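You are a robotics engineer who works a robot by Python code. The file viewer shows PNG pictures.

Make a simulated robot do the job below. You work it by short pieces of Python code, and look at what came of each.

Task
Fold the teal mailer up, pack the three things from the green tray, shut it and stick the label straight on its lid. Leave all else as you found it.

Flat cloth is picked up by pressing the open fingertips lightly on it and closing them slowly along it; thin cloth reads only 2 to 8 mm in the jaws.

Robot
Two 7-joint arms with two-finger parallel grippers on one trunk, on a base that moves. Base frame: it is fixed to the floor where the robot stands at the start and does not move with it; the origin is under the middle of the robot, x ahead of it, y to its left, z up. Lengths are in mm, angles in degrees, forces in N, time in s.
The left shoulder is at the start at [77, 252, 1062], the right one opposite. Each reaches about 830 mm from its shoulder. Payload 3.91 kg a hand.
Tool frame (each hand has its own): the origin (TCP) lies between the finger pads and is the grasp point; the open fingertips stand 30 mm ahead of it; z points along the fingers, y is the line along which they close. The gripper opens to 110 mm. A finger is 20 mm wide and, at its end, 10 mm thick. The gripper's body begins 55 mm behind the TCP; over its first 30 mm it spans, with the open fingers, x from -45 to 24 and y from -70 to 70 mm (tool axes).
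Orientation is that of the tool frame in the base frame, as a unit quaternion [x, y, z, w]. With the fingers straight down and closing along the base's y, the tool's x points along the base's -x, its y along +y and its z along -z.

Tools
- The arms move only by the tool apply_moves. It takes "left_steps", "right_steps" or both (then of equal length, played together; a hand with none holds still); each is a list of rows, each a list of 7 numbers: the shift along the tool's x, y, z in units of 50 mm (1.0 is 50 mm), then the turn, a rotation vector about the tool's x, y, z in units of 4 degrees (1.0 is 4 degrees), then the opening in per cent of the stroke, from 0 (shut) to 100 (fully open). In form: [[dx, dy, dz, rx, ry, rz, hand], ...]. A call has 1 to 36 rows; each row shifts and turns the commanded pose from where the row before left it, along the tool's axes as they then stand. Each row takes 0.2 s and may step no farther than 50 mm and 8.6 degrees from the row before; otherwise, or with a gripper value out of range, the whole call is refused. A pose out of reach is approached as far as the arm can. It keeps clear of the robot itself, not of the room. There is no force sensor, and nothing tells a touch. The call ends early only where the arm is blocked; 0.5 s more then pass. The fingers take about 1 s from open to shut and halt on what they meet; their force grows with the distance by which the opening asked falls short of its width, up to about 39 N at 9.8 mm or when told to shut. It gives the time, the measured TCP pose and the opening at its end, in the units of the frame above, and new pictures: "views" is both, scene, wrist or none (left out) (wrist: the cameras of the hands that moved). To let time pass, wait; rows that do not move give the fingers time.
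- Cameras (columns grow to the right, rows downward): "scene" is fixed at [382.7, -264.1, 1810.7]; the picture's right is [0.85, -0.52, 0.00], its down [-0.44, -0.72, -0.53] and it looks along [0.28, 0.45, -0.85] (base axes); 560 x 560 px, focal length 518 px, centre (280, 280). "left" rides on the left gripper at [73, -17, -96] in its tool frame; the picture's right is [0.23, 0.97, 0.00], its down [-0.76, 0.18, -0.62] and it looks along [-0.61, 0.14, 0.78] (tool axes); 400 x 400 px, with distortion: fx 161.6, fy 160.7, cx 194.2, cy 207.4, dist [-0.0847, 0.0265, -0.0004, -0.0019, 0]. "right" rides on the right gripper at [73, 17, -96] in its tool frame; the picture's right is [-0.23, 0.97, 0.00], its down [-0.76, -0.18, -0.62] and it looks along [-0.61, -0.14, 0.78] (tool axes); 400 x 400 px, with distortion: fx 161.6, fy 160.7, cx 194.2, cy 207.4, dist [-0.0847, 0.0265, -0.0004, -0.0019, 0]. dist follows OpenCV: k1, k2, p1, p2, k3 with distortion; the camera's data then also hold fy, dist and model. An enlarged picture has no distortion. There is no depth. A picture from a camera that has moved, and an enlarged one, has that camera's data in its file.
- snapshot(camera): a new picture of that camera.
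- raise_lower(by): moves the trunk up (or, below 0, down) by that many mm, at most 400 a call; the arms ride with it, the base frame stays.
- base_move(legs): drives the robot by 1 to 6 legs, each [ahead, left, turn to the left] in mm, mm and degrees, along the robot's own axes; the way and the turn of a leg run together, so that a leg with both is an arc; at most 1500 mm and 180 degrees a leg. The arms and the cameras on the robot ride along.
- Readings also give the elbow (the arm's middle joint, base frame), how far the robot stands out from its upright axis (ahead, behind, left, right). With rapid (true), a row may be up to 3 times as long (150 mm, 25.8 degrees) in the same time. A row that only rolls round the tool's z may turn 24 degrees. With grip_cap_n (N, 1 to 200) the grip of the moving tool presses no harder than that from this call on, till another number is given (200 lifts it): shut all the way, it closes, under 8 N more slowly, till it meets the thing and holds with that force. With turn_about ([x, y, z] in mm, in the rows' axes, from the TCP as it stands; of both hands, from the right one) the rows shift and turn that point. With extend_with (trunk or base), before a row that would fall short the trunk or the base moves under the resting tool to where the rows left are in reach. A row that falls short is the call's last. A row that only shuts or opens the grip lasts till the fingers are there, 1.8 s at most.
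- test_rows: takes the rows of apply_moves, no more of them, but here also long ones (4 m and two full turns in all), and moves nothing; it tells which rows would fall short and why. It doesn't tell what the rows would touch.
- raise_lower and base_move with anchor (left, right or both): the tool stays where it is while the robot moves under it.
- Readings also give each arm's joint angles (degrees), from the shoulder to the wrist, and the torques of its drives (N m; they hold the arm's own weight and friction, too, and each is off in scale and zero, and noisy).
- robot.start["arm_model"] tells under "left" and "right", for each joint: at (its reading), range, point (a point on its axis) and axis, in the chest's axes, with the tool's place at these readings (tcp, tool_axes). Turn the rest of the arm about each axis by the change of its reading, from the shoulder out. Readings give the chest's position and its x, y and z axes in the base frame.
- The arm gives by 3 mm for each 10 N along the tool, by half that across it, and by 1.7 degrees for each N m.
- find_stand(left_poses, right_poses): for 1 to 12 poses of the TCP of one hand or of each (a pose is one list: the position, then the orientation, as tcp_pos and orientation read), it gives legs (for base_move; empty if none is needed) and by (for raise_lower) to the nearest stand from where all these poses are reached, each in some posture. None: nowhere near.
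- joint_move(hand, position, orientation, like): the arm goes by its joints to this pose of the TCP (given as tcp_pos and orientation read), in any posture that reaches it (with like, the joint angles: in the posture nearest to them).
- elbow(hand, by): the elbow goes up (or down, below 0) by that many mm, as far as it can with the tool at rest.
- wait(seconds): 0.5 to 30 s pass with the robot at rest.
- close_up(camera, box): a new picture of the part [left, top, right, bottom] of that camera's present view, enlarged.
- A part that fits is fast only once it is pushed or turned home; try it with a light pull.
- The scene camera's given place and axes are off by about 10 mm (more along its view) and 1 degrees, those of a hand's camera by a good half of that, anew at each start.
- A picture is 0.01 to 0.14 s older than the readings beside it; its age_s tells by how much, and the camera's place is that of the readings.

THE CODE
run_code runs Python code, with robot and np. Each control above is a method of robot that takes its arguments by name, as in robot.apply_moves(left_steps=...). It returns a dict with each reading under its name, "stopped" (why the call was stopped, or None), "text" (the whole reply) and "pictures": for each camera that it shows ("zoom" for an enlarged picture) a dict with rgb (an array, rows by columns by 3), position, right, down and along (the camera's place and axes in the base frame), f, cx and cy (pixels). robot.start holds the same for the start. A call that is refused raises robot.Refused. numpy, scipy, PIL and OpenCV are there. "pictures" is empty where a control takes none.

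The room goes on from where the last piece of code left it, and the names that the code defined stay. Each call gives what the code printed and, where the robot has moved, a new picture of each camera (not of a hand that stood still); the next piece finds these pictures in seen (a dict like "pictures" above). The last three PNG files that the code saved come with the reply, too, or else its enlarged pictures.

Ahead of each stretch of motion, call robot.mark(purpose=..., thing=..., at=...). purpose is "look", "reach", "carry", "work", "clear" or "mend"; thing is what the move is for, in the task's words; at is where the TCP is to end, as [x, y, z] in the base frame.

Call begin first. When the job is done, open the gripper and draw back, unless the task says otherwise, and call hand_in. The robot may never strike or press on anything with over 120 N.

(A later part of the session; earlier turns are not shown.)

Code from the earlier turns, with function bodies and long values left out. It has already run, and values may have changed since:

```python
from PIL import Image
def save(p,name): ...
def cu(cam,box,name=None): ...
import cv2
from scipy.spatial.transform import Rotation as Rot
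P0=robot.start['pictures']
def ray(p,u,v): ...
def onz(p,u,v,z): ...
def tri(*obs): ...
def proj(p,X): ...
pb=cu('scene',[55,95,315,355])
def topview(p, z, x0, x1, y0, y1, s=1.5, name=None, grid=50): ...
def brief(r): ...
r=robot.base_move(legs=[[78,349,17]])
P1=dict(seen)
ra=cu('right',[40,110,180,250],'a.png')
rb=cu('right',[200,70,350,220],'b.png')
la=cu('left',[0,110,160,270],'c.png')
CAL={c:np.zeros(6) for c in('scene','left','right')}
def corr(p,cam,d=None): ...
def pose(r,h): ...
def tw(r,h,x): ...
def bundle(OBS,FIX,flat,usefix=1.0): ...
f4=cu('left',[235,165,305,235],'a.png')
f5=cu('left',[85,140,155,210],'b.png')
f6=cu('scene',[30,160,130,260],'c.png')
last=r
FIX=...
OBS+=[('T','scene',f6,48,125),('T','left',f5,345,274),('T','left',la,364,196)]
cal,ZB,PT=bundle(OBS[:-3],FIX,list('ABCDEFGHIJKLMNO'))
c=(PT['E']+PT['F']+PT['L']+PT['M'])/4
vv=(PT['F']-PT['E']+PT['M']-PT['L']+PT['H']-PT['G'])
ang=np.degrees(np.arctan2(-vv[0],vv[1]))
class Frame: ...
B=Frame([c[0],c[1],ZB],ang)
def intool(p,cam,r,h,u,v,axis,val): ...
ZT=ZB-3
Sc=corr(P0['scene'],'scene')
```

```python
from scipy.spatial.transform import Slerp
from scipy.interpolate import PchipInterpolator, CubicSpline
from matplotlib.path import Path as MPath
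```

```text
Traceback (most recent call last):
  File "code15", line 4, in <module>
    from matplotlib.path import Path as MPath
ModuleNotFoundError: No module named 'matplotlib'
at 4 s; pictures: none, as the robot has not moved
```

```python
from scipy.spatial.transform import Slerp
from scipy.interpolate import PchipInterpolator, CubicSpline
A=lambda *x: np.array(x[0] if len(x)==1 else x,float)
sd=lambda a:np.sin(np.radians(a)); cd=lambda a:np.cos(np.radians(a))
def unit(v): v=np.asarray(v,float);return v/np.linalg.norm(v)
def RZX(z,x):
    z=unit(z);x=np.asarray(x,float);x=unit(x-z*(x@z));return Rot.from_matrix(np.stack([x,np.cross(z,x),z],1))
def rot(ax,deg): return Rot.from_rotvec(np.radians(deg)*unit(ax))
# pose = (tcp, Rot, opening mm), world
cmd={h:(*pose(last,h),110.) for h in('left','right')}
def TP(F,tip,R,o,off=(0,0,30)):
    """pose whose tool point off lies at tip; tip and R in frame F"""
    Rw=F.R*R;return (F.w(tip)-Rw.apply(A(off)),Rw,float(o))
def tipof(F,P,off=(0,0,30)): return F.l(P[0]+P[1].apply(A(off)))
def lin(P,Q,n=None,v=25.,w=7.,ease=False):
    a=np.degrees((P[1].inv()*Q[1]).magnitude());d=np.linalg.norm(Q[0]-P[0])
    if n is None: n=max(1,int(np.ceil(max(d/v,a/w))))
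    s=np.arange(1,n+1)/n
    if ease: s=0.5*s+0.5*(3*s**2-2*s**3)
    sl=Slerp([0,1],Rot.concatenate([P[1],Q[1]]))
    return [(P[0]+(Q[0]-P[0])*t,sl(min(t,1.)),P[2]+(Q[2]-P[2])*t) for t in s]
def flow(Ps,v=40.,w=7.5,n=None):
    """smooth path through poses (first = start), eased at the ends"""
    d=[max(np.linalg.norm(b[0]-a[0])/v,np.degrees((a[1].inv()*b[1]).magnitude())/w,0.3) for a,b in zip(Ps,Ps[1:])]
    t=np.r_[0,np.cumsum(d)];f=PchipInterpolator(t,np.array([p[0] for p in Ps]));sl=Slerp(t,Rot.concatenate([p[1] for p in Ps]))
    N=n or int(np.ceil(t[-1]*1.12))+1
    while True:
        s=np.arange(1,N+1)/N;s=np.clip((0.75*s+0.25*(3*s**2-2*s**3))*t[-1],0,t[-1])
        out=[(f(x),sl(x),float(np.interp(x,t,[p[2] for p in Ps]))) for x in s]
        q=[Ps[0]]+out
        if all(np.linalg.norm(b[0]-a[0])<49 and np.degrees((a[1].inv()*b[1]).magnitude())<8.5 for a,b in zip(q,q[1:])): return out
        N+=1
def rows(P,T):
    out=[]
    for Q in T:
        d=P[1].inv().apply(Q[0]-P[0])/50;w=np.degrees((P[1].inv()*Q[1]).as_rotvec())/4
        out.append([*map(float,d),*map(float,w),float(np.clip(Q[2]/1.1,0,100))]);P=Q
    return out
def padto(T,h,n): return list(T)+[T[-1] if len(T) else cmd[h]]*(n-len(T))
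def test(L=None,R=None):
    kw={}
    n=max(len(L or []),len(R or []));idx=np.unique(np.linspace(0,n-1,min(n,36)).round().astype(int))
    for h,T in(('left',L),('right',R)):
        if T: T=padto(T,h,n);kw[h+'_steps']=rows(cmd[h],[T[i] for i in idx])
    return robot.test_rows(**kw)['text']
def go(L=None,R=None,views='none',**kw):
    global last
    n=max(len(L or []),len(R or []));Ts={h:padto(T,h,n) for h,T in(('left',L),('right',R)) if T}
    k=int(np.ceil(n/36));cuts=np.linspace(0,n,k+1).round().astype(int)
    for a,b in zip(cuts,cuts[1:]):
        st={h+'_steps':rows(cmd[h],T[a:b]) for h,T in Ts.items()}
        r=robot.apply_moves(**st,**({'views':views} if b==n and views!='none' else {}),**kw);last=r
        for h,T in Ts.items(): cmd[h]=T[b-1]
        if r['stopped']:
            print('STOPPED',r['stopped']);print(r['text'])
            for h in Ts: cmd[h]=(*pose(r,h),cmd[h][2])
            break
    rep();return r
def rep(F=None):
    F=F or B
    for h in('left','right'):
        p,R=pose(last,h);c=cmd[h]
        print(h,'tip',tipof(F,(p,R)).round(1),'err',F.R.inv().apply(p-c[0]).round(1),'rot',F.R.inv().apply(np.degrees((R*c[1].inv()).as_rotvec())).round(1),'open',last[h+'_opening'],'J',np.round(last[h+'_joint angles']).astype(int),'elb',F.l(last[h+'_elbow']).round(0))
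    print('t',last['clock'],'chest',last['chest position'])
# kinematics
AM=robot.start['arm_model']
def fk(h,q,r=None):
    r=r or last;m=AM[h];R=Rot.identity();t=np.zeros(3);pts=[];axs=[]
    for i in range(7):
        p=A(m['point'][i]);a=unit(m['axis'][i]);pts.append(R.apply(p)+t);axs.append(R.apply(a))
        Ri=Rot.from_rotvec(a*np.radians(q[i]-m['at'][i]));t=R.apply(p-Ri.apply(p))+t;R=R*Ri
    C=Rot.from_matrix(np.array(r['chest axes']).T);c=A(r['chest position'])
    return C.apply(R.apply(A(m['tcp']))+t)+c,C*R*Rot.from_matrix(np.array(m['tool_axes']).T),C.apply(pts)+c,C.apply(axs)
for h in('left','right'):
    p,R,pts,_=fk(h,last[h+'_joint angles']);print(p-pose(last,h)[0],np.degrees((R*pose(last,h)[1].inv()).magnitude()),pts[3],last[h+'_elbow'])
def ik(h,P,q0,it=40,r=None):
    q=A(q0).copy();rg=A(AM[h]['range'])
    for k in range(it):
        p,R,pts,axs=fk(h,q,r);e=np.r_[(P[0]-p)/200,(P[1]*R.inv()).as_rotvec()]
        J=np.r_[np.cross(axs,p-pts).T/200,axs.T];Ji=J.T@np.linalg.inv(J@J.T+1e-3*np.eye(6))
        push=np.clip(rg[:,0]+20-q,0,None)-np.clip(q-rg[:,1]+20,0,None)
        dq=np.degrees(Ji@e)+((np.eye(7)-Ji@J)@(0.3*push) if k<it-4 else 0)
        dq*=min(1,15/(np.abs(dq).max()+1e-9));q=np.clip(q+dq,rg[:,0],rg[:,1])
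        if np.abs(dq).max()<0.05: break
    p,R,pts,_=fk(h,q,r)
    return q,np.linalg.norm(P[0]-p)+3*np.degrees((P[1]*R.inv()).magnitude()),pts
def track(h,T,every=4,q=None,r=None):
    q=A(last[h+'_joint angles']) if q is None else q
    for i,P in enumerate(T):
        q,e,pts=ik(h,P,q,15,r)
        if i%every==0 or i==len(T)-1: print(h[0],i,q.round(0),'err %.1f'%e,'elbow',B.l(pts[3]).round(0),'wrist',B.l(pts[5]).round(0))
    return q
# blank model (frame: origin on the base's top, x to the lid, y left)
def polypts(poly,step=5):
    poly=A(poly);out=[]
    for a,b in zip(poly,np.roll(poly,-1,0)):
        n=max(1,int(np.linalg.norm(b-a)/2.5));out+=list(a+(b-a)*(np.arange(n)/n)[:,None])
    lo,hi=poly.min(0),poly.max(0);c=poly.astype(np.float32)
    out+=[(x,y) for x in np.arange(lo[0],hi[0],step) for y in np.arange(lo[1],hi[1],step) if cv2.pointPolygonTest(c,(float(x),float(y)),False)>0]
    return np.c_[A(out),np.full(len(out),-1.5)]
rect=lambda a,b,c,d:[(a,c),(b,c),(b,d),(a,d)]
PAN={'base':(None,None,None,rect(-77.5,77.5,-118.5,118.5)),
'front':('base',(-77.5,0),(0,1,0),rect(-156,-77.5,-115.5,115.5)),
'back':('base',(77.5,0),(0,-1,0),rect(77.5,155,-115.5,115.5)),
'lid':('back',(155,0),(0,-1,0),rect(155,305,-107.5,107.5)),
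'tuck':('lid',(305,0),(0,-1,0),[(305,-103),(362,-103),(373,-97),(377,-86),(377,86),(373,97),(362,103),(305,103)])}
for s,n in((1,'L'),(-1,'R')):
    M=lambda P:[(x,s*y) for x,y in P]
    PAN['fe'+n]=('front',(0,s*115.5),(s,0,0),M([(-80,115.5),(-80,184),(-84,187.5),(-137,187.5),(-149,162),(-152,115.5)]))
    PAN['be'+n]=('back',(0,s*115.5),(s,0,0),M([(80,115.5),(80,184),(84,187.5),(137,187.5),(149,162),(152,115.5)]))
    PAN['fl'+n]=('lid',(0,s*107.5),(s,0,0),M([(157,107.5),(161,123),(170,136),(184,151),(201,165),(221,177),(274,177),(298,107.5)]))
    PAN['out'+n]=('base',(0,s*118.5),(s,0,0),M(rect(-78,78,118.5,197)))
    PAN['sp'+n]=('out'+n,(0,s*197),(s,0,0),M(rect(-75,75,197,204)))
    PAN['in'+n]=('sp'+n,(0,s*204),(s,0,0),M([(-74,204),(74,204),(71,280),(-71,280)]))
PPTS={k:polypts(v[3]) for k,v in PAN.items()}
def ptf(k,ang):
    par,h,ax,_=PAN[k]
    if par is None: return ang.get('_T',(Rot.identity(),np.zeros(3)))
    R,t=ptf(par,ang);Ri=rot(ax,ang.get(k,0.));h=A(h[0],h[1],-1.5)
    return R*Ri,R.apply(h-Ri.apply(h))+t
def ppt(k,ang,x): R,t=ptf(k,ang);return R.apply(A(x))+t
def gboxes(h,o):
    cy=-17 if h=='left' else 17;b={}
    for s in(1,-1):
        Y=lambda a,c:sorted((s*(o/2+a),s*(o/2+c)))
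        b['tip%+d'%s]=([-10,10],Y(0,10),[3,30]);b['fing%+d'%s]=([-10,10],Y(0,15),[-37,3]);b['car%+d'%s]=([-12,12],Y(-2,20),[-55,-37])
    b['body']=([-45,24],[-70,70],[-85,-55]);b['body2']=([-62,30],[-62,62],[-135,-85]);b['cam']=([55,98],[cy-18,cy+18],[-122,-82]);b['stalk']=([30,85],[cy-10,cy+10],[-160,-110]);b['wrist']=([-48,48],[-48,48],[-235,-135])
    return {k:A(v) for k,v in b.items()}
def boxd(X,b):
    q=np.abs(X-b.mean(1))-(b[:,1]-b[:,0])/2;return np.linalg.norm(np.maximum(q,0),axis=1)+np.minimum(q.max(1),0)
def clear(h,P,ang,F=None,skip=(),top=4):
    F=F or B;res=[];gb=gboxes(h,P[2])
    for k in PAN:
        X=P[1].inv().apply(F.w(ppt(k,ang,PPTS[k]))-P[0])
        for g,b in gb.items():
            if not any(g.startswith(a) and k.startswith(c) for a,c in skip): res.append((round(float(boxd(X,b).min())-1.5,1),g,k))
    for g,b in gb.items():
        C=P[1].apply(np.array(np.meshgrid(*b)).reshape(3,-1).T)+P[0];C=C[ontable(C)]
        if len(C) and not any(g.startswith(a) and c=='table' for a,c in skip): res.append((round(float(C[:,2].min()-ZT),1),g,'table'))
    return sorted(res)[:top]
B0=Frame(B.c,B.ang)
def ontable(C): l=B0.l(C);return l[:,0]>-146+0.0815*l[:,1]-5
def gpts(h,P):
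    out=[]
    for b in gboxes(h,P[2]).values():
        g=np.array(np.meshgrid(*[np.linspace(a,c,max(2,int((c-a)/12))) for a,c in b])).reshape(3,-1).T;out.append(g)
    return P[1].apply(np.concatenate(out))+P[0]
def handgap(PL,PR):
    X=PR[1].inv().apply(gpts('left',PL)-PR[0]);return min((round(float(boxd(X,b).min()),1),g) for g,b in gboxes('right',PR[2]).items())
def overlay(p,cam,ang,F=None,name=None,hands=(),keys=None,scale=1):
    F=F or B;q=corr(p,cam);im=np.ascontiguousarray(np.asarray(p['rgb']).astype(np.uint8))
    if scale!=1: im=cv2.resize(im,None,fx=scale,fy=scale,interpolation=cv2.INTER_CUBIC)
    def seg(a,b,col):
        X=a+(b-a)*np.linspace(0,1,12)[:,None];dep=(X-q['position'])@q['along'];X=X[dep>0.45*np.linalg.norm(X-q['position'],axis=1)]
        if len(X)>1: cv2.polylines(im,[((proj(q,X)+0.5)*scale*8-4).round().astype(np.int32)],False,col,1,cv2.LINE_AA,3)
    for k in (keys or PAN):
        X=F.w(ppt(k,ang,np.c_[A(PAN[k][3]),np.full(len(PAN[k][3]),-1.5)]))
        for a,b in zip(X,np.roll(X,-1,0)): seg(a,b,(255,255,0))
    for h,P in hands:
        for b in gboxes(h,P[2]).values():
            C=np.array(np.meshgrid(*b,indexing='ij')).reshape(3,-1).T;W=P[1].apply(C)+P[0]
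            for i in range(8):
                for j in(1,2,4):
                    if not i&j: seg(W[i],W[i|j],(255,60,60))
    if name: Image.fromarray(im).save(name)
    return im
overlay(cu('scene',[0,60,280,340]),'scene',{},name='a.png',hands=[('right',cmd['right'])],scale=1.6);
topview(B.cam(corr(rb,'right')),-3,-200,-60,60,360,3,'b.png',20);
topview(B.cam(corr(ra,'right')),-3,-200,-60,-300,0,3,'c.png',20);
```

```text
[0.42 0.61 1.78] 0.0590997582834358 [-104.11  891.32 1204.04] [-106.2, 893.5, 1202.4]
[ 0.06 -0.14  0.69] 0.15641056768602746 [ 473.31  244.7  1156.83] [473.6, 244.0, 1158.2]
at 4 s; pictures: a.png, b.png, c.png
```

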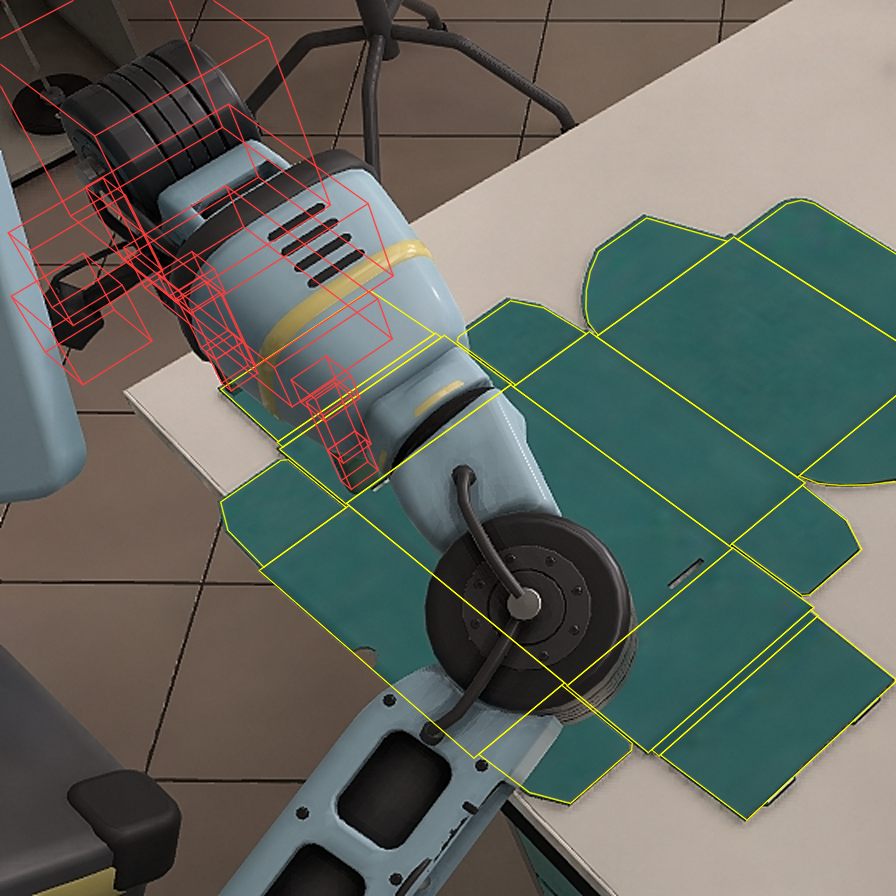

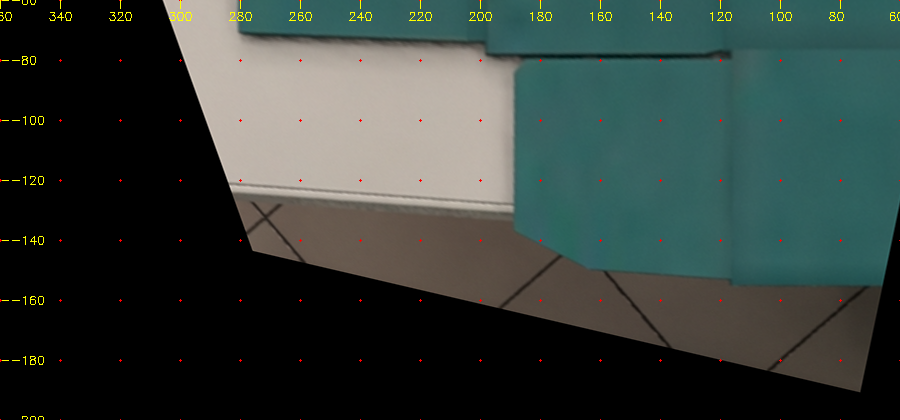

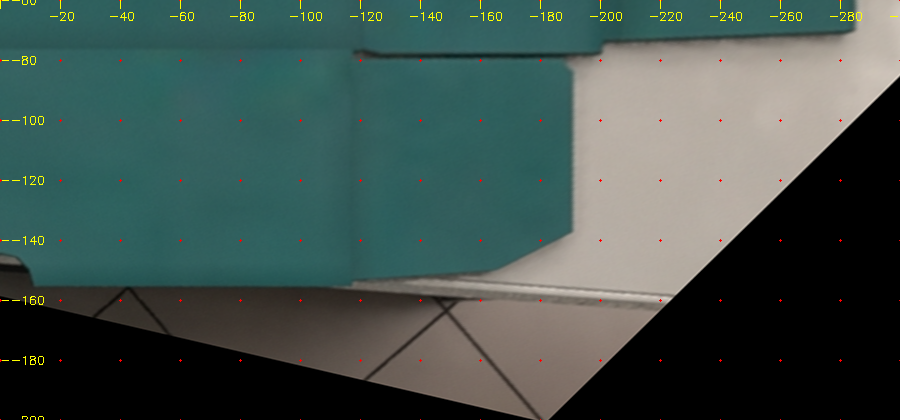

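```python
TF=Frame(B0.w([-145,0,0]),B0.ang-4.3)
def ontable(C): return TF.l(C)[:,0]>-3
B1=Frame(TF.w([38,0,0]),TF.ang)
def Rfwd(t): return RZX([sd(t),0,-cd(t)],[-1,0,0])
LOW=(10,0,30)
def Rside(s,a,yaw=0,roll=0):
    # fingers point inward from side s (+1 left), a deg below level, camera on top; yaw>0 points them forward
    return rot([0,0,1],s*yaw)*RZX([0,-s*cd(a),-sd(a)],[0,0,1])*rot([0,0,1],roll)
for tilt in(30,45):
    La=TP(B0,[-66,20,40],Rfwd(tilt),110,LOW);Lb=TP(B0,[-66,20,0],Rfwd(tilt),110,LOW);Lc=TP(B1,[-66,20,-12],Rfwd(tilt),110,LOW);Ld=TP(B1,[-10,20,0],Rfwd(tilt),110,LOW)
    TL=flow([cmd['left'],La,Lb])+lin(Lb,Lc)+lin(Lc,Ld)
    Ra=TP(B1,[150,-230,60],Rside(-1,15),0)
    TR=flow([cmd['right'],TP(B1,[100,-200,130],Rside(-1,50)*rot([0,0,1],0),40),Ra])
    print(test(TL,TR));track('left',TL,5)
track('right',TR,4)
```

```text
left hand would fall short: row 8, 9, 10, 11, 12, 13, 20 (row 8: joint 2 at its end (1 is at the shoulder); short by 16.0 mm and 1.0 degrees; another posture of the arm reaches the last pose; with extend_with the robot looks for a place from which the rows are in reach)
l 0 [ 46. 118.   9. 132. 124. -87.  40.] err 0.0 elbow [-475.  544.  325.] wrist [-224.  365.  335.]
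l 5 [ -5. 142.  62. 125. 115. -72.  76.] err 0.0 elbow [-284.  434.  377.] wrist [-171.  153.  318.]
l 10 [-38. 147.  89. 117.  84. -89.  96.] err 116.9 elbow [-188.  408.  264.] wrist [-129.  105.  278.]
l 15 [-49. 147.  88. 125.  68. -94. 105.] err 144.1 elbow [-174.  408.  205.] wrist [-153.  100.  198.]
l 20 [-49. 147.  88. 136.  69. -97. 115.] err 151.9 elbow [-174.  408.  209.] wrist [-214.  102.  194.]
l 22 [-49. 147.  88. 130.  69. -94. 107.] err 142.6 elbow [-174.  408.  210.] wrist [-180.   99.  201.]
left hand would fall short: row 8, 9, 10, 11, 12, 13, 16, 19, 20 (row 8: joint 2 at its end (1 is at the shoulder); short by 12.0 mm and 1.0 degrees; another posture of the arm reaches the last pose; with extend_with the robot looks for a place from which the rows are in reach)
l 0 [ 47. 118.   8. 132. 124. -87.  40.] err 0.0 elbow [-478.  545.  324.] wrist [-228.  365.  335.]
l 5 [ -3. 142.  61. 130. 109. -69.  82.] err 0.0 elbow [-295.  436.  384.] wrist [-196.  153.  311.]
l 10 [-39. 147.  88. 126.  71. -94. 105.] err 123.5 elbow [-186.  408.  257.] wrist [-170.  100.  255.]
l 15 [ -52.  147.   84.  133.   51. -103.  114.] err 170.0 elbow [-172.  408.  191.] wrist [-196.  102.  165.]
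l 20 [ -51.  147.   83.  144.   53. -110.  126.] err 203.0 elbow [-172.  408.  193.] wrist [-252.  112.  160.]
l 22 [ -51.  147.   85.  138.   52. -104.  116.] err 173.2 elbow [-173.  408.  195.] wrist [-223.  105.  168.]
r 0 [144.   8. -78.  88. -66. 103. -90.] err 0.0 elbow [-160. -271.  295.] wrist [-106.   20.  383.]
r 4 [147.  25. -85.  96. -57.  94. -80.] err 0.0 elbow [-182. -367.  297.] wrist [-75. -88. 376.]
r 8 [144.  41. -86.  99. -54.  89. -67.] err 0.0 elbow [-215. -448.  266.] wrist [ -50. -203.  356.]
r 12 [141.  53. -88.  99. -51.  81. -55.] err 0.0 elbow [-255. -501.  237.] wrist [ -37. -301.  324.]
r 16 [134.  61. -88.  96. -46.  71. -52.] err 0.0 elbow [-286. -530.  204.] wrist [ -25. -380.  272.]
r 20 [115.  64. -83.  86. -25.  65. -80.] err 0.0 elbow [-292. -537.  146.] wrist [   3. -446.  147.]
r 21 [111.  62. -82.  83. -20.  66. -86.] err 0.0 elbow [-289. -534.  132.] wrist [   9. -455.  117.]
at 4 s; pictures: scene
```

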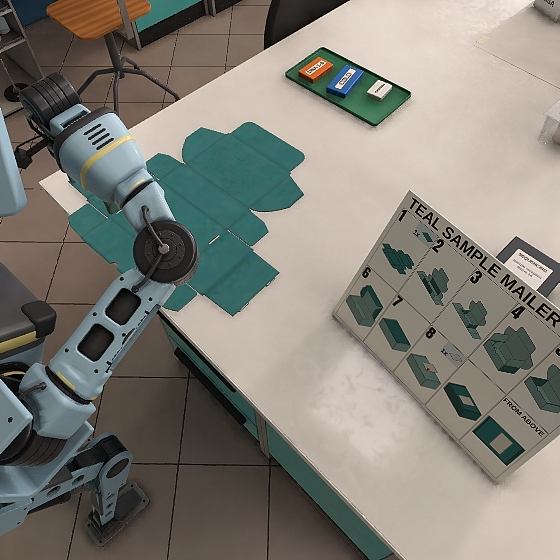

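```python
qL=[140,50,88,100,50,-85,60]
for tilt in(30,45):
    La=TP(B0,[-66,20,40],Rfwd(tilt),110,LOW);Lb=TP(B0,[-66,20,0],Rfwd(tilt),110,LOW);Lc=TP(B1,[-66,20,-12],Rfwd(tilt),110,LOW);Ld=TP(B1,[-10,20,0],Rfwd(tilt),110,LOW)
    q=ik('left',La,qL)[0];track('left',[La,Lb,Lc,Ld],1,q)
def touch(F,X,n,R,o=0,pen=0):
    """closed fingertip whose foremost point along n lies pen past the plane through X; the tip's middle stays over X"""
    C=R.apply(np.array(np.meshgrid([-10,10],[-10-o/2,10+o/2],[0])).reshape(3,-1).T);n=A(n)
    return TP(F,A(X)-n*((C@n).max()-pen),R,o)
def backpose(th,r,v,R,F,pen=0):
    n=A(-sd(th),0,cd(th));e=A(cd(th),0,sd(th));return touch(F,A(77.5,v,-1.5)+e*r-n*1.5,n,R,0,pen)
for th,r,a,yaw in[(35,78,12,0),(35,78,12,10),(50,76,15,0),(70,72,20,0),(90,68,20,0),(90,68,10,0),(90,68,25,-10),(110,66,20,0),(125,64,20,0),(125,64,25,10)]:
  for v in(-105,-113):
    P=backpose(th,r,v,Rside(-1,a,yaw),B1)
    print(th,r,a,yaw,v,clear('right',P,{'back':th},B1,skip=[('tip','back'),('tip','lid')],top=5))
```

```text
l 0 [170. -23. 147. 144. 110.  27. 137.] err 616.0 elbow [-238.  137.  378.] wrist [-224.  330.  138.]
l 1 [170. -23. 147. 144. 133.  33. 119.] err 591.1 elbow [-238.  137.  378.] wrist [-224.  330.  138.]
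l 2 [170. -23. 147. 144. 150.  47.  80.] err 513.9 elbow [-238.  137.  378.] wrist [-224.  330.  138.]
l 3 [170. -23. 147. 144. 143.  33.  90.] err 552.3 elbow [-238.  137.  378.] wrist [-224.  330.  138.]
l 0 [ 170.  -23.  147.  144.   14.  -22. -142.] err 636.8 elbow [-238.  137.  378.] wrist [-224.  330.  138.]
l 1 [ 170.  -23.  147.  144.    7.  -37. -122.] err 618.3 elbow [-238.  137.  378.] wrist [-224.  330.  138.]
l 2 [ 170.  -23.  147.  144.   -2.  -62. -128.] err 547.0 elbow [-238.  137.  378.] wrist [-224.  330.  138.]
l 3 [ 170.  -23.  147.  144.   -2.  -50. -124.] err 562.6 elbow [-238.  137.  378.] wrist [-224.  330.  138.]
35 78 12 0 -105 [(-3.9, 'fing-1', 'beR'), (-3.0, 'body2', 'table'), (-2.8, 'car-1', 'beR'), (0.1, 'tip-1', 'beR'), (0.1, 'tip-1', 'flR')]
35 78 12 0 -113 [(-3.5, 'fing-1', 'beR'), (-3.0, 'body2', 'table'), (-0.3, 'car-1', 'beR'), (0.1, 'tip-1', 'beR'), (1.7, 'tip-1', 'flR')]
35 78 12 10 -105 [(-8.7, 'fing-1', 'beR'), (-5.1, 'body2', 'inR'), (-4.1, 'car-1', 'beR'), (-3.3, 'tip-1', 'beR'), (-2.7, 'body2', 'table')]
35 78 12 10 -113 [(-8.6, 'fing-1', 'beR'), (-4.9, 'body2', 'inR'), (-2.9, 'tip-1', 'beR'), (-2.7, 'body2', 'table'), (-2.3, 'car-1', 'beR')]
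50 76 15 0 -105 [(-3.0, 'fing-1', 'beR'), (-1.1, 'tip-1', 'flR'), (0.2, 'fing-1', 'flR'), (1.2, 'tip-1', 'beR'), (1.6, 'car-1', 'beR')]
50 76 15 0 -113 [(-2.7, 'fing-1', 'beR'), (1.0, 'tip-1', 'flR'), (1.2, 'tip-1', 'beR'), (3.9, 'fing-1', 'flR'), (4.1, 'tip+1', 'flR')]
70 72 20 0 -105 [(-3.6, 'fing-1', 'beR'), (-2.4, 'tip-1', 'flR'), (-1.8, 'fing-1', 'flR'), (0.9, 'tip-1', 'beR'), (1.2, 'cam', 'flR')]
70 72 20 0 -113 [(-3.5, 'fing-1', 'beR'), (-0.2, 'tip-1', 'flR'), (0.9, 'tip-1', 'beR'), (2.7, 'fing-1', 'flR'), (6.4, 'fing+1', 'flR')]
90 68 20 0 -105 [(-5.0, 'fing-1', 'beR'), (-1.8, 'fing-1', 'flR'), (-0.0, 'tip-1', 'beR'), (-0.0, 'tip-1', 'flR'), (8.9, 'body', 'beR')]
90 68 20 0 -113 [(-5.0, 'fing-1', 'beR'), (-0.0, 'tip-1', 'beR'), (0.4, 'tip-1', 'flR'), (2.9, 'fing-1', 'flR'), (10.0, 'fing+1', 'beR')]
90 68 10 0 -105 [(-5.0, 'fing-1', 'beR'), (-0.0, 'tip-1', 'beR'), (0.2, 'tip-1', 'flR'), (0.3, 'car-1', 'beR'), (3.2, 'fing-1', 'flR')]
90 68 10 0 -113 [(-5.0, 'fing-1', 'beR'), (-0.0, 'tip-1', 'beR'), (1.5, 'tip-1', 'flR'), (3.4, 'car-1', 'beR'), (7.8, 'fing-1', 'flR')]
90 68 25 -10 -105 [(-0.3, 'fing-1', 'flR'), (0.7, 'fing-1', 'beR'), (0.8, 'tip-1', 'flR'), (2.2, 'tip-1', 'beR'), (6.0, 'body', 'flR')]
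90 68 25 -10 -113 [(0.6, 'fing-1', 'beR'), (0.8, 'tip-1', 'beR'), (1.7, 'fing-1', 'flR'), (1.7, 'tip-1', 'flR'), (10.2, 'tip+1', 'flR')]
110 66 20 0 -105 [(-1.0, 'fing-1', 'beR'), (1.1, 'tip-1', 'beR'), (3.9, 'fing-1', 'flR'), (6.4, 'tip-1', 'flR'), (7.1, 'body', 'flR')]
110 66 20 0 -113 [(-1.0, 'fing-1', 'beR'), (0.4, 'tip-1', 'beR'), (5.4, 'fing-1', 'flR'), (6.6, 'tip-1', 'flR'), (9.5, 'tip+1', 'beR')]
125 64 20 0 -105 [(1.1, 'body', 'flR'), (1.3, 'fing-1', 'beR'), (1.4, 'tip-1', 'beR'), (9.1, 'fing-1', 'flR'), (9.5, 'tip+1', 'beR')]
125 64 20 0 -113 [(0.2, 'tip-1', 'beR'), (1.3, 'fing-1', 'beR'), (7.6, 'body', 'flR'), (8.2, 'tip+1', 'beR'), (10.2, 'tip-1', 'flR')]
125 64 25 10 -105 [(-9.7, 'body', 'flR'), (1.0, 'tip-1', 'beR'), (1.9, 'fing-1', 'beR'), (4.5, 'fing-1', 'flR'), (6.6, 'body2', 'flR')]
125 64 25 10 -113 [(-5.4, 'body', 'flR'), (0.3, 'tip-1', 'beR'), (2.3, 'fing-1', 'beR'), (7.1, 'fing-1', 'flR'), (8.1, 'tip+1', 'beR')]
at 4 s; pictures: none, as the robot has not moved
```

```python
qL=[120,50,-70,100,-50,85,-60]
for tilt in(30,45):
    La=TP(B0,[-66,20,40],Rfwd(tilt),110,LOW);Lb=TP(B0,[-66,20,0],Rfwd(tilt),110,LOW);Lc=TP(B1,[-66,20,-12],Rfwd(tilt),110,LOW);Ld=TP(B1,[-10,20,0],Rfwd(tilt),110,LOW)
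    q=ik('left',La,qL)[0];track('left',[La,Lb,Lc,Ld],1,q)
    q=ik('left',La,[100,60,-50,120,123,-90,60])[0];track('left',[La,Lb,Lc,Ld],1,q)
```

```text
l 0 [ 135.   18.  -89.  117. -107.   93.  -82.] err 0.0 elbow [-149.  328.  236.] wrist [-167.   20.  236.]
l 1 [ 132.   18.  -93.  118. -112.   91.  -79.] err 0.0 elbow [-145.  327.  215.] wrist [-167.   20.  196.]
l 2 [ 133.   15.  -93.  136. -110.   96.  -63.] err 0.0 elbow [-142.  306.  223.] wrist [-273.   30.  184.]
l 3 [ 133.   18.  -93.  127. -110.   92.  -74.] err 0.0 elbow [-146.  324.  225.] wrist [-217.   25.  196.]
l 0 [133.  18. -87. 117.  72. -95.  98.] err 0.0 elbow [-147.  328.  224.] wrist [-167.   20.  236.]
l 1 [129.  18. -91. 118.  67. -93. 100.] err 0.0 elbow [-143.  328.  203.] wrist [-167.   20.  196.]
l 2 [132.  15. -93. 136.  69. -97. 117.] err 0.0 elbow [-141.  307.  218.] wrist [-273.   30.  184.]
l 3 [133.  18. -93. 127.  69. -92. 105.] err 0.0 elbow [-145.  325.  221.] wrist [-217.   25.  196.]
l 0 [ 138.   17.  -96.  126. -121.   95.  -70.] err 0.0 elbow [-150.  318.  249.] wrist [-215.   20.  203.]
l 1 [ 134.   16. -101.  127. -127.   94.  -67.] err 0.0 elbow [-144.  313.  227.] wrist [-215.   20.  163.]
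l 2 [ 140.    7. -104.  143. -122.   99.  -48.] err 0.0 elbow [-146.  265.  258.] wrist [-320.   33.  151.]
l 3 [ 142.   13. -105.  135. -123.   92.  -59.] err 0.0 elbow [-152.  297.  266.] wrist [-264.   29.  163.]
l 0 [138.  17. -96. 126.  59. -96. 109.] err 0.0 elbow [-150.  318.  247.] wrist [-215.   20.  203.]
l 1 [ 134.   16. -100.  127.   53.  -94.  112.] err 0.0 elbow [-144.  314.  225.] wrist [-215.   20.  163.]
l 2 [ 140.    7. -104.  142.   58.  -99.  132.] err 0.0 elbow [-146.  265.  257.] wrist [-320.   33.  151.]
l 3 [ 141.   13. -105.  135.   56.  -92.  121.] err 0.0 elbow [-151.  297.  265.] wrist [-264.   29.  163.]
at 4 s; pictures: none, as the robot has not moved
```

```python
La=TP(B0,[-80,30,130],Rfwd(25),110,LOW);Lb=TP(B0,[-66,20,0],Rfwd(30),110,LOW);Lc=TP(B1,[-66,20,-12],Rfwd(30),110,LOW);Ld=TP(B1,[-10,20,0],Rfwd(45),110,LOW)
PQ=lambda P:[*map(float,P[0]),*map(float,P[1].as_quat())]
print(robot.find_stand(left_poses=[PQ(P) for P in(La,Lb,Lc,Ld)])['text'])
qa=ik('left',La,qL)[0];q0=A(last['left_joint angles'])
for t in np.linspace(0,1,9):
    p,R,pts,_=fk('left',q0+(qa-q0)*t);print(B0.l(p).round(0),B0.R.inv().apply(R.apply([0,0,1])).round(2),B0.l(pts[3]).round(0))
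Ra=TP(B1,[156,-212,42],Rside(-1,20),0)
TR=flow([cmd['right'],TP(B1,[90,-150,130],Rside(-1,50),40),Ra])
print(test(R=TR),len(TR));print(min(clear('right',P,{},B0,top=1) for P in TR))
print(clear('right',Ra,{'_T':(rot([0,-1,0],22),A(-38,0,-3)-rot([0,-1,0],22).apply([-38,0,-3]))},B1))
for P in TR[::3]: print(B0.l(P[0]+P[1].apply([0,0,-190])).round(0))
```

```text
legs: [[75.0, 0.0, 0.0]]
by: 100.0
[-235.  407.  147.] [ 0.  0. -1.] [-506.  552.  305.]
[-112.  424.  160.] [ 0.59 -0.06 -0.8 ] [-489.  577.  239.]
[-22. 405. 228.] [ 0.93 -0.17 -0.33] [-447.  585.  184.]
[  7. 335. 313.] [ 0.9  -0.4   0.19] [-389.  577.  147.]
[-29. 223. 367.] [ 0.53 -0.71  0.46] [-323.  552.  136.]
[-102.  104.  350.] [ 0.04 -0.96  0.29] [-259.  514.  150.]
[-157.   23.  266.] [-0.25 -0.93 -0.26] [-208.  463.  187.]
[-146.    6.  175.] [-0.09 -0.56 -0.82] [-178.  403.  239.]
[-84.  30. 161.] [ 0.42 -0.   -0.91] [-172.  336.  297.]
every row is in reach 21
[(26.1, 'body2', 'table')]
[(26.1, 'body2', 'table'), (30.7, 'body', 'inR'), (31.7, 'tip-1', 'beR'), (31.8, 'body', 'table')]
[-109.   28.  383.]
[-92. -28. 379.]
[-74. -96. 367.]
[ -57. -171.  349.]
[ -45. -243.  324.]
[ -37. -310.  292.]
[  -5. -392.  191.]
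at 4 s; pictures: scene
```

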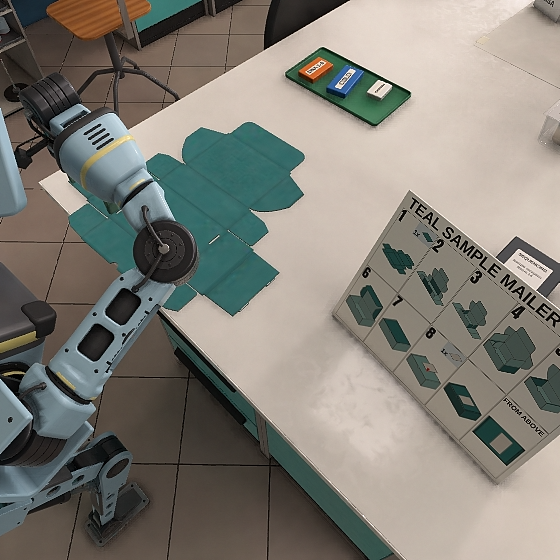

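```python
def fs(L=(),R=()):
    kw={}
    if L: kw['left_poses']=[PQ(P) for P in L]
    if R: kw['right_poses']=[PQ(P) for P in R]
    return robot.find_stand(**kw)['text'].replace('\n',' ')
for nm,P in(('a',La),('b',Lb),('c',Lc),('d',Ld)): print(nm,fs([P]))
for v in(20,50):
  for t in(0,10,20,30): print(v,t,fs([TP(B1,[-66,v,-12],Rfwd(t),110,LOW)]))
  for t in(30,35,40,45): print(v,t,'hold',fs([TP(B1,[-10,v,0],Rfwd(t),110,LOW)]))
```

```text
a legs: [[0.0, 0.0, -15.0]] by: 0.0
b legs: [] by: 100.0
c legs: [] by: 0.0
d legs: [] by: 0.0
20 0 legs: [] by: 100.0
20 10 legs: [] by: 100.0
20 20 legs: [] by: 0.0
20 30 legs: [] by: 0.0
20 30 hold legs: [] by: 0.0
20 35 hold legs: [] by: 0.0
20 40 hold legs: [] by: 0.0
20 45 hold legs: [] by: 0.0
50 0 legs: [] by: 100.0
50 10 legs: [] by: 100.0
50 20 legs: [] by: 0.0
50 30 legs: [] by: 0.0
50 30 hold legs: [] by: 0.0
50 35 hold legs: [] by: 0.0
50 40 hold legs: [] by: 0.0
50 45 hold legs: [] by: 0.0
at 4 s; pictures: scene
```

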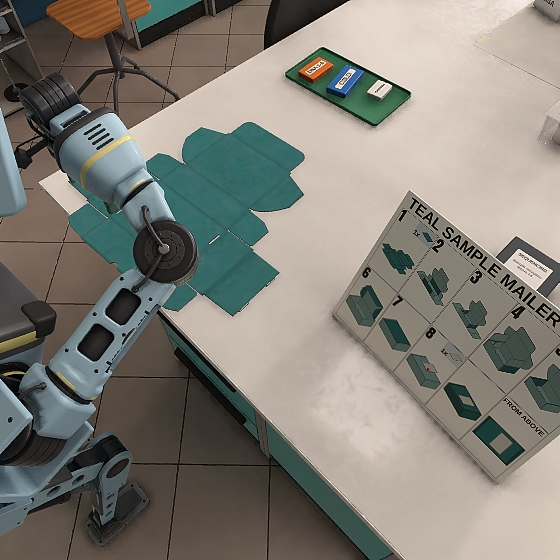

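```python
robot.mark(purpose='reach',thing='back wall of the teal mailer',at=list(map(float,Ra[0])))
go(R=TR)
for nm,P in(('a',La),('b',Lb),('c',Lc),('d',Ld)): print(nm,fs([P]))
```

```text
left tip [-234.5  407.9  116. ] err [1.  1.2 1.1] rot [0. 0. 0.] open 109.8 J [ 60 116  -5 130 123 -93  33] elb [-506.  552.  304.]
right tip [  33.6 -227.1   42.5] err [ 1.  -1.1  0.5] rot [ 0.  -0.3  0. ] open 0.2 J [101  59 -67  83 -35  67 -77] elb [-275. -523.  101.]
t 8.3 chest [82.3, 371.6, 1071.1]
a legs: [] by: 0.0
b legs: [] by: 0.0
c legs: [] by: 0.0
d legs: [] by: 0.0
at 8 s; pictures: scene, right
```

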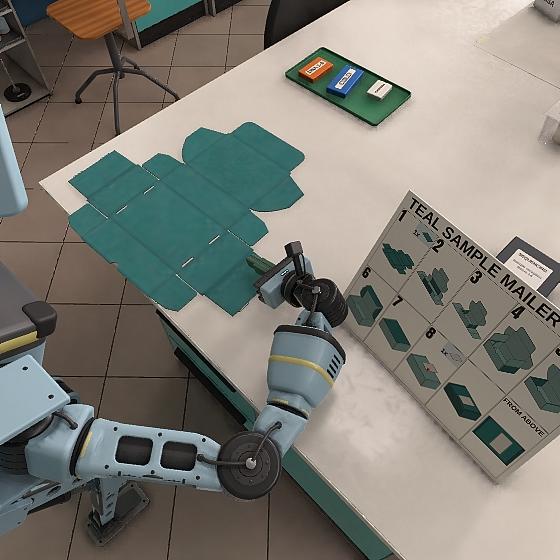

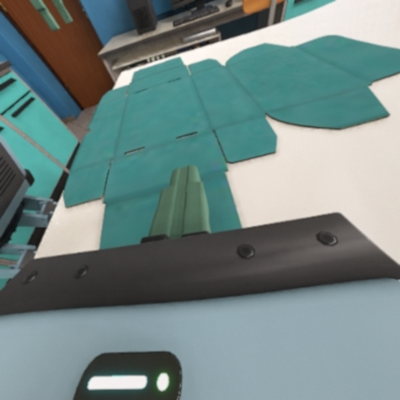

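```python
P2=dict(seen);r2=last
z1=cu('right',[60,40,300,280]);overlay(z1,'right',{},name='a.png',hands=[('right',(*pose(last,'right'),0))],scale=2.2)
z2=cu('scene',[235,225,375,365]);overlay(z2,'scene',{},name='b.png',hands=[('right',(*pose(last,'right'),0))],scale=1.5)
z3=cu('right',[200,30,400,230],'c.png')
```

```text
at 8 s; pictures: a.png, b.png, c.png
```

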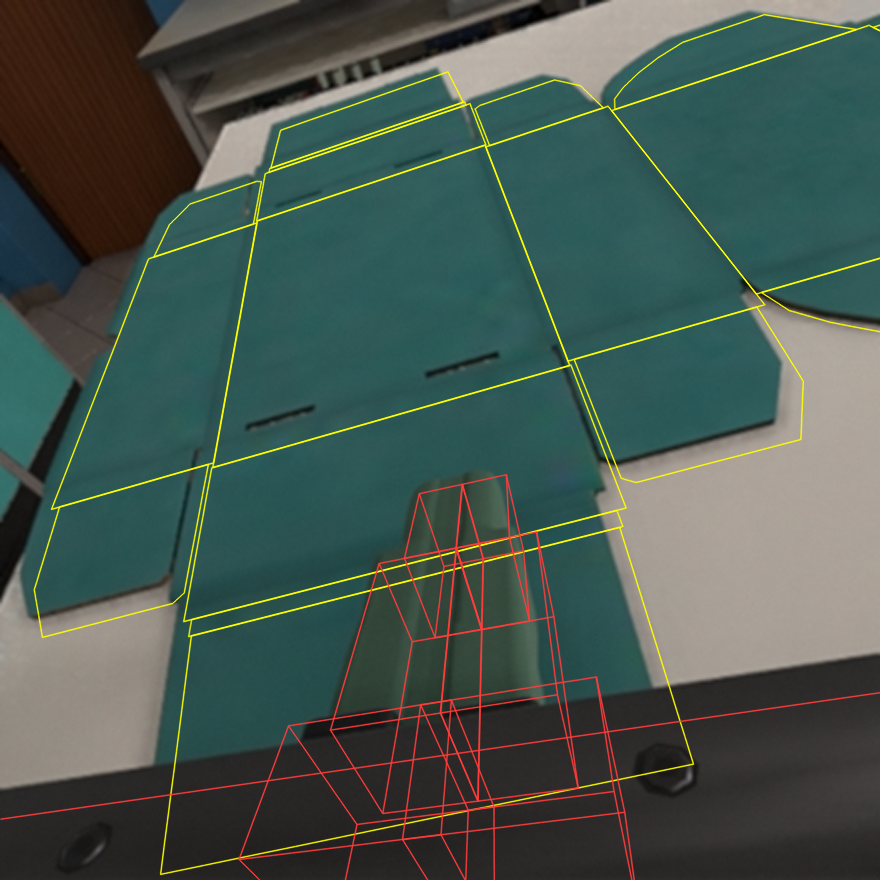

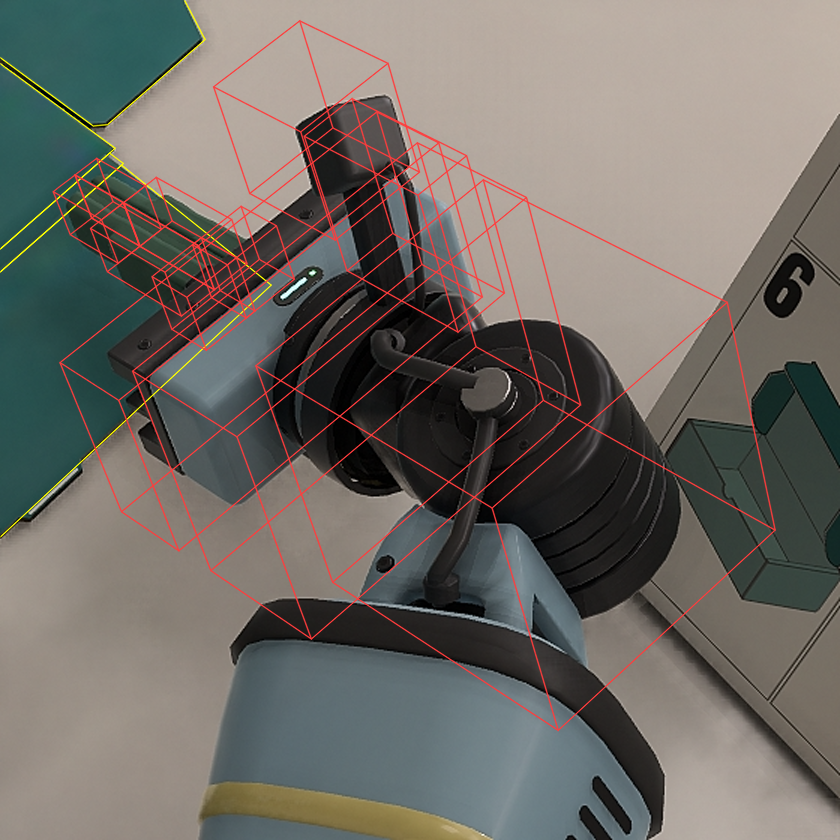

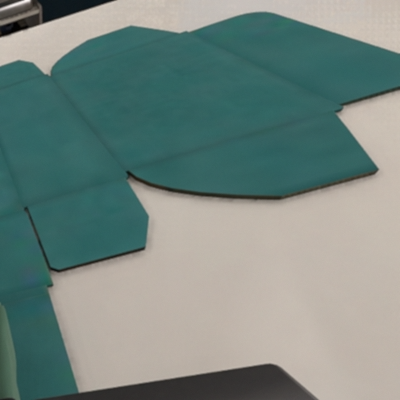

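```python
z4=cu('right',[110,120,240,250],'a.png')
z5=cu('scene',[235,235,305,305],'b.png')
z6=cu('right',[110,45,240,175],'c.png')
```

```text
at 8 s; pictures: a.png, b.png, c.png
```

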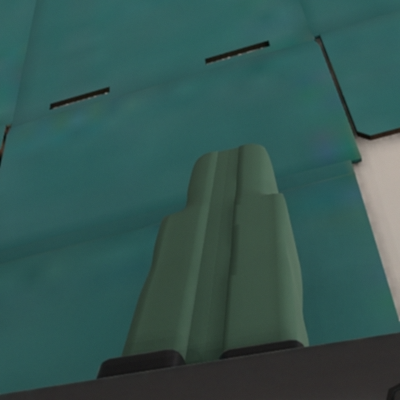

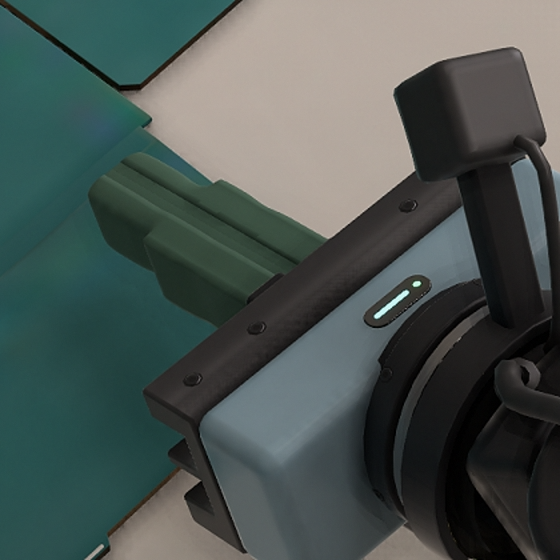

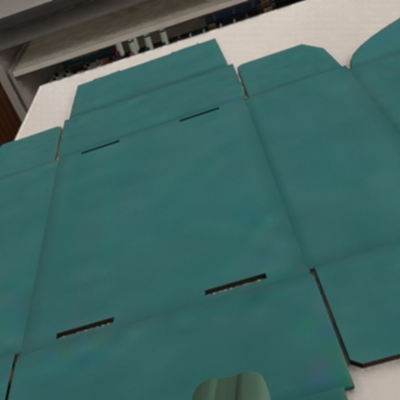

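```python
OBS=OBS[:-3]
OBS+=[('A','right',z4,80,98),('B','right',z4,238,52),('C','right',z6,101,147),('D','right',z6,199,115),('E','right',z6,17,354),('L','right',z4,317,37),('M','right',z6,246,96),('F','right',z6,57,159),('H','right',z6,78,85),
('P','right',z3,148,216),('P','scene',pb,460,294),('Q','right',z3,378,171),('Q','scene',pb,536,214),('R','right',z4,362,159),('R','scene',z5,151,121),('S','right',z6,321,48),('S','scene',pb,245,130),('U','right',z6,214,40),('U','scene',pb,129,119),('K','right',z1,21/2.2,578/2.2)]
FIX2=FIX+[('right',z4,228,149,tw(r2,'right',[10,0,30])),('scene',z5,113,168,tw(r2,'right',[10,0,30]))]
cal,ZB,PT=bundle(OBS,FIX2,list('ABCDEFGHIJKLMNOPQRSU'))
CAL.update(cal);print(cal)
c=(PT['A']+PT['B']+PT['C']+PT['D'])/4
vv=(PT['F']-PT['E']+PT['M']-PT['L']+PT['H']-PT['G']);ang=np.degrees(np.arctan2(-vv[0],vv[1]));print(c,ang,ZB)
B=Frame([c[0],c[1],ZB],ang)
for k,v in PT.items(): print(k,B.l(v),[round(float(np.linalg.norm(np.cross(v-ray(corr(o[2],o[1]),o[3],o[4])[0],ray(corr(o[2],o[1]),o[3],o[4])[1]))),1) for o in OBS if o[0]==k])
for c_,p,u,v,X in FIX2:
    o,d=ray(corr(p,c_),u,v);print(c_,np.linalg.norm(np.cross(X-o,d)).round(1))
```

```text
cost 60.5265768915031 z 902.2347866590057 +- 0.7761509628574951
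{'scene': array([ 1.61, -5.84,  7.84,  1.  , -1.05, -0.54]), 'left': array([-3.22,  3.45, -3.67, -0.9 ,  0.43,  0.01]), 'right': array([ 5.43,  4.86, 14.19,  0.1 ,  0.33, -0.19])}
[539.46 516.81 902.26] 17.429680805849067 902.2347866590057
A [ -40.22 -111.01    0.09] [0.6, 0.2, 0.6, 0.3]
B [  40.33 -110.89    0.19] [0.2, 0.7, 0.3, 0.4]
C [-40.12 111.16  -0.18] [0.4, 0.2, 0.6, 0.6]
D [ 40.01 110.74  -0.  ] [0.2, 0.2, 0.2]
E [ -77.04 -116.53   -0.  ] [0.6, 0.4, 1.2, 0.8]
F [-76.71 115.15  -0.52] [0.6, 0.4, 0.9, 0.3]
G [ -69.1  -278.58   -0.48] [0.3, 1.3]
H [-69.9  276.51  -0.07] [0.5, 0.5, 1.6, 1.0]
I [-77.47 194.5   -0.06] [0.6, 0.3, 2.4]
J [-134.78  186.1    -0.89] [0.9, 0.5, 0.6, 1.1]
K [-134.47 -182.36    1.39] [4.8, 1.9, 10.7]
L [  78.18 -115.21    0.25] [0.6, 0.2, 1.4, 1.3]
M [ 78.66 115.07   0.  ] [0.7, 0.7, 0.9]
N [-145.59   -0.69    0.69] [2.4, 3.0, 0.6]
O [ -76.68 -196.23   -0.52] [0.9, 0.9]
P [ 135.73 -184.86    0.45] [15.7, 1.5]
Q [ 271.38 -173.72   -0.08] [0.9, 0.5]
R [  76.32 -196.95    0.14] [0.5, 0.4]
S [147.45 162.42   0.1 ] [0.5, 0.2]
U [ 70.09 277.82  -0.15] [1.3, 0.2]
right 1.3
right 0.8
right 1.3
right 1.2
left 0.8
left 0.7
left 0.4
left 0.8
right 1.9
scene 0.6
at 8 s; pictures: none, as the robot has not moved
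```

```python
OBS=[o for o in OBS if not(o[0]=='P' and o[1]=='right') and not(o[0]=='K' and o[2] is z1)]+[('P','right',z3,145,247),('K','right',z1,28/2.2,613/2.2)]
cal,ZB,PT=bundle(OBS,FIX2,list('ABCDEFGHIJKLMNOPQRSU'))
CAL.update(cal);print(cal)
c=(PT['A']+PT['B']+PT['C']+PT['D'])/4
vv=(PT['F']-PT['E']+PT['M']-PT['L']+PT['H']-PT['G']);ang=np.degrees(np.arctan2(-vv[0],vv[1]));print(c,ang,ZB)
B=Frame([c[0],c[1],ZB],ang);B0=Frame(B.c,B.ang);ZT=ZB-3
for k,v in PT.items(): print(k,B.l(v),[round(float(np.linalg.norm(np.cross(v-ray(corr(o[2],o[1]),o[3],o[4])[0],ray(corr(o[2],o[1]),o[3],o[4])[1]))),1) for o in OBS if o[0]==k])
z7=cu('scene',[30,120,310,400])
topview(B.cam(corr(z7,'scene')),-3,-200,200,-320,350,1.7,'a.png',50);
topview(B.cam(corr(pb,'scene')),0,130,390,-200,200,2.5,'b.png',20);
topview(B.cam(corr(rb,'right')),-3,-200,-60,60,360,3,'c.png',20);
```

```text
cost 28.618579033972505 z 902.0578166780024 +- 0.7596454180281305
{'scene': array([ 2.31, -7.29,  8.03,  0.91, -1.1 , -0.48]), 'left': array([-3.22,  3.48, -3.61, -0.89,  0.43,  0.01]), 'right': array([ 5.48,  4.59, 14.14,  0.06,  0.31, -0.18])}
[539.46 516.73 902.16] 17.412030159058688 902.0578166780024
A [ -40.2  -110.98    0.2 ] [0.5, 0.2, 0.6, 0.4]
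B [  40.32 -110.91    0.29] [0.1, 0.9, 0.3, 0.5]
C [-40.12 111.19  -0.13] [0.4, 0.2, 0.6, 0.5]
D [ 39.99 110.71   0.03] [0.1, 0.2, 0.1]
E [ -77.01 -116.46    0.09] [0.5, 0.2, 1.0, 0.9]
F [-76.72 115.19  -0.45] [0.5, 0.4, 0.9, 0.4]
G [ -69.13 -278.52   -0.41] [0.3, 1.1]
H [-69.9  276.56  -0.04] [0.5, 0.5, 1.5, 0.9]
I [-77.44 194.58  -0.05] [0.6, 0.3, 2.4]
J [-134.77  186.14   -0.83] [0.9, 0.5, 0.6, 1.1]
K [-135.06 -185.41    0.3 ] [1.7, 0.6, 1.3]
L [  78.15 -115.26    0.35] [0.5, 0.3, 1.6, 1.1]
M [ 78.63 115.     0.03] [0.7, 0.8, 1.0]
N [-145.57   -0.65    0.73] [2.5, 3.0, 0.6]
O [ -76.65 -196.35   -0.49] [0.9, 0.8]
P [ 134.78 -186.09    0.11] [0.5, 0.6]
Q [ 271.02 -173.87   -0.01] [0.6, 0.4]
R [  76.34 -196.81    0.15] [0.7, 0.5]
S [147.25 162.1    0.13] [0.6, 0.2]
U [ 69.99 277.58  -0.13] [1.2, 0.2]
at 8 s; pictures: a.png, b.png, c.png
```

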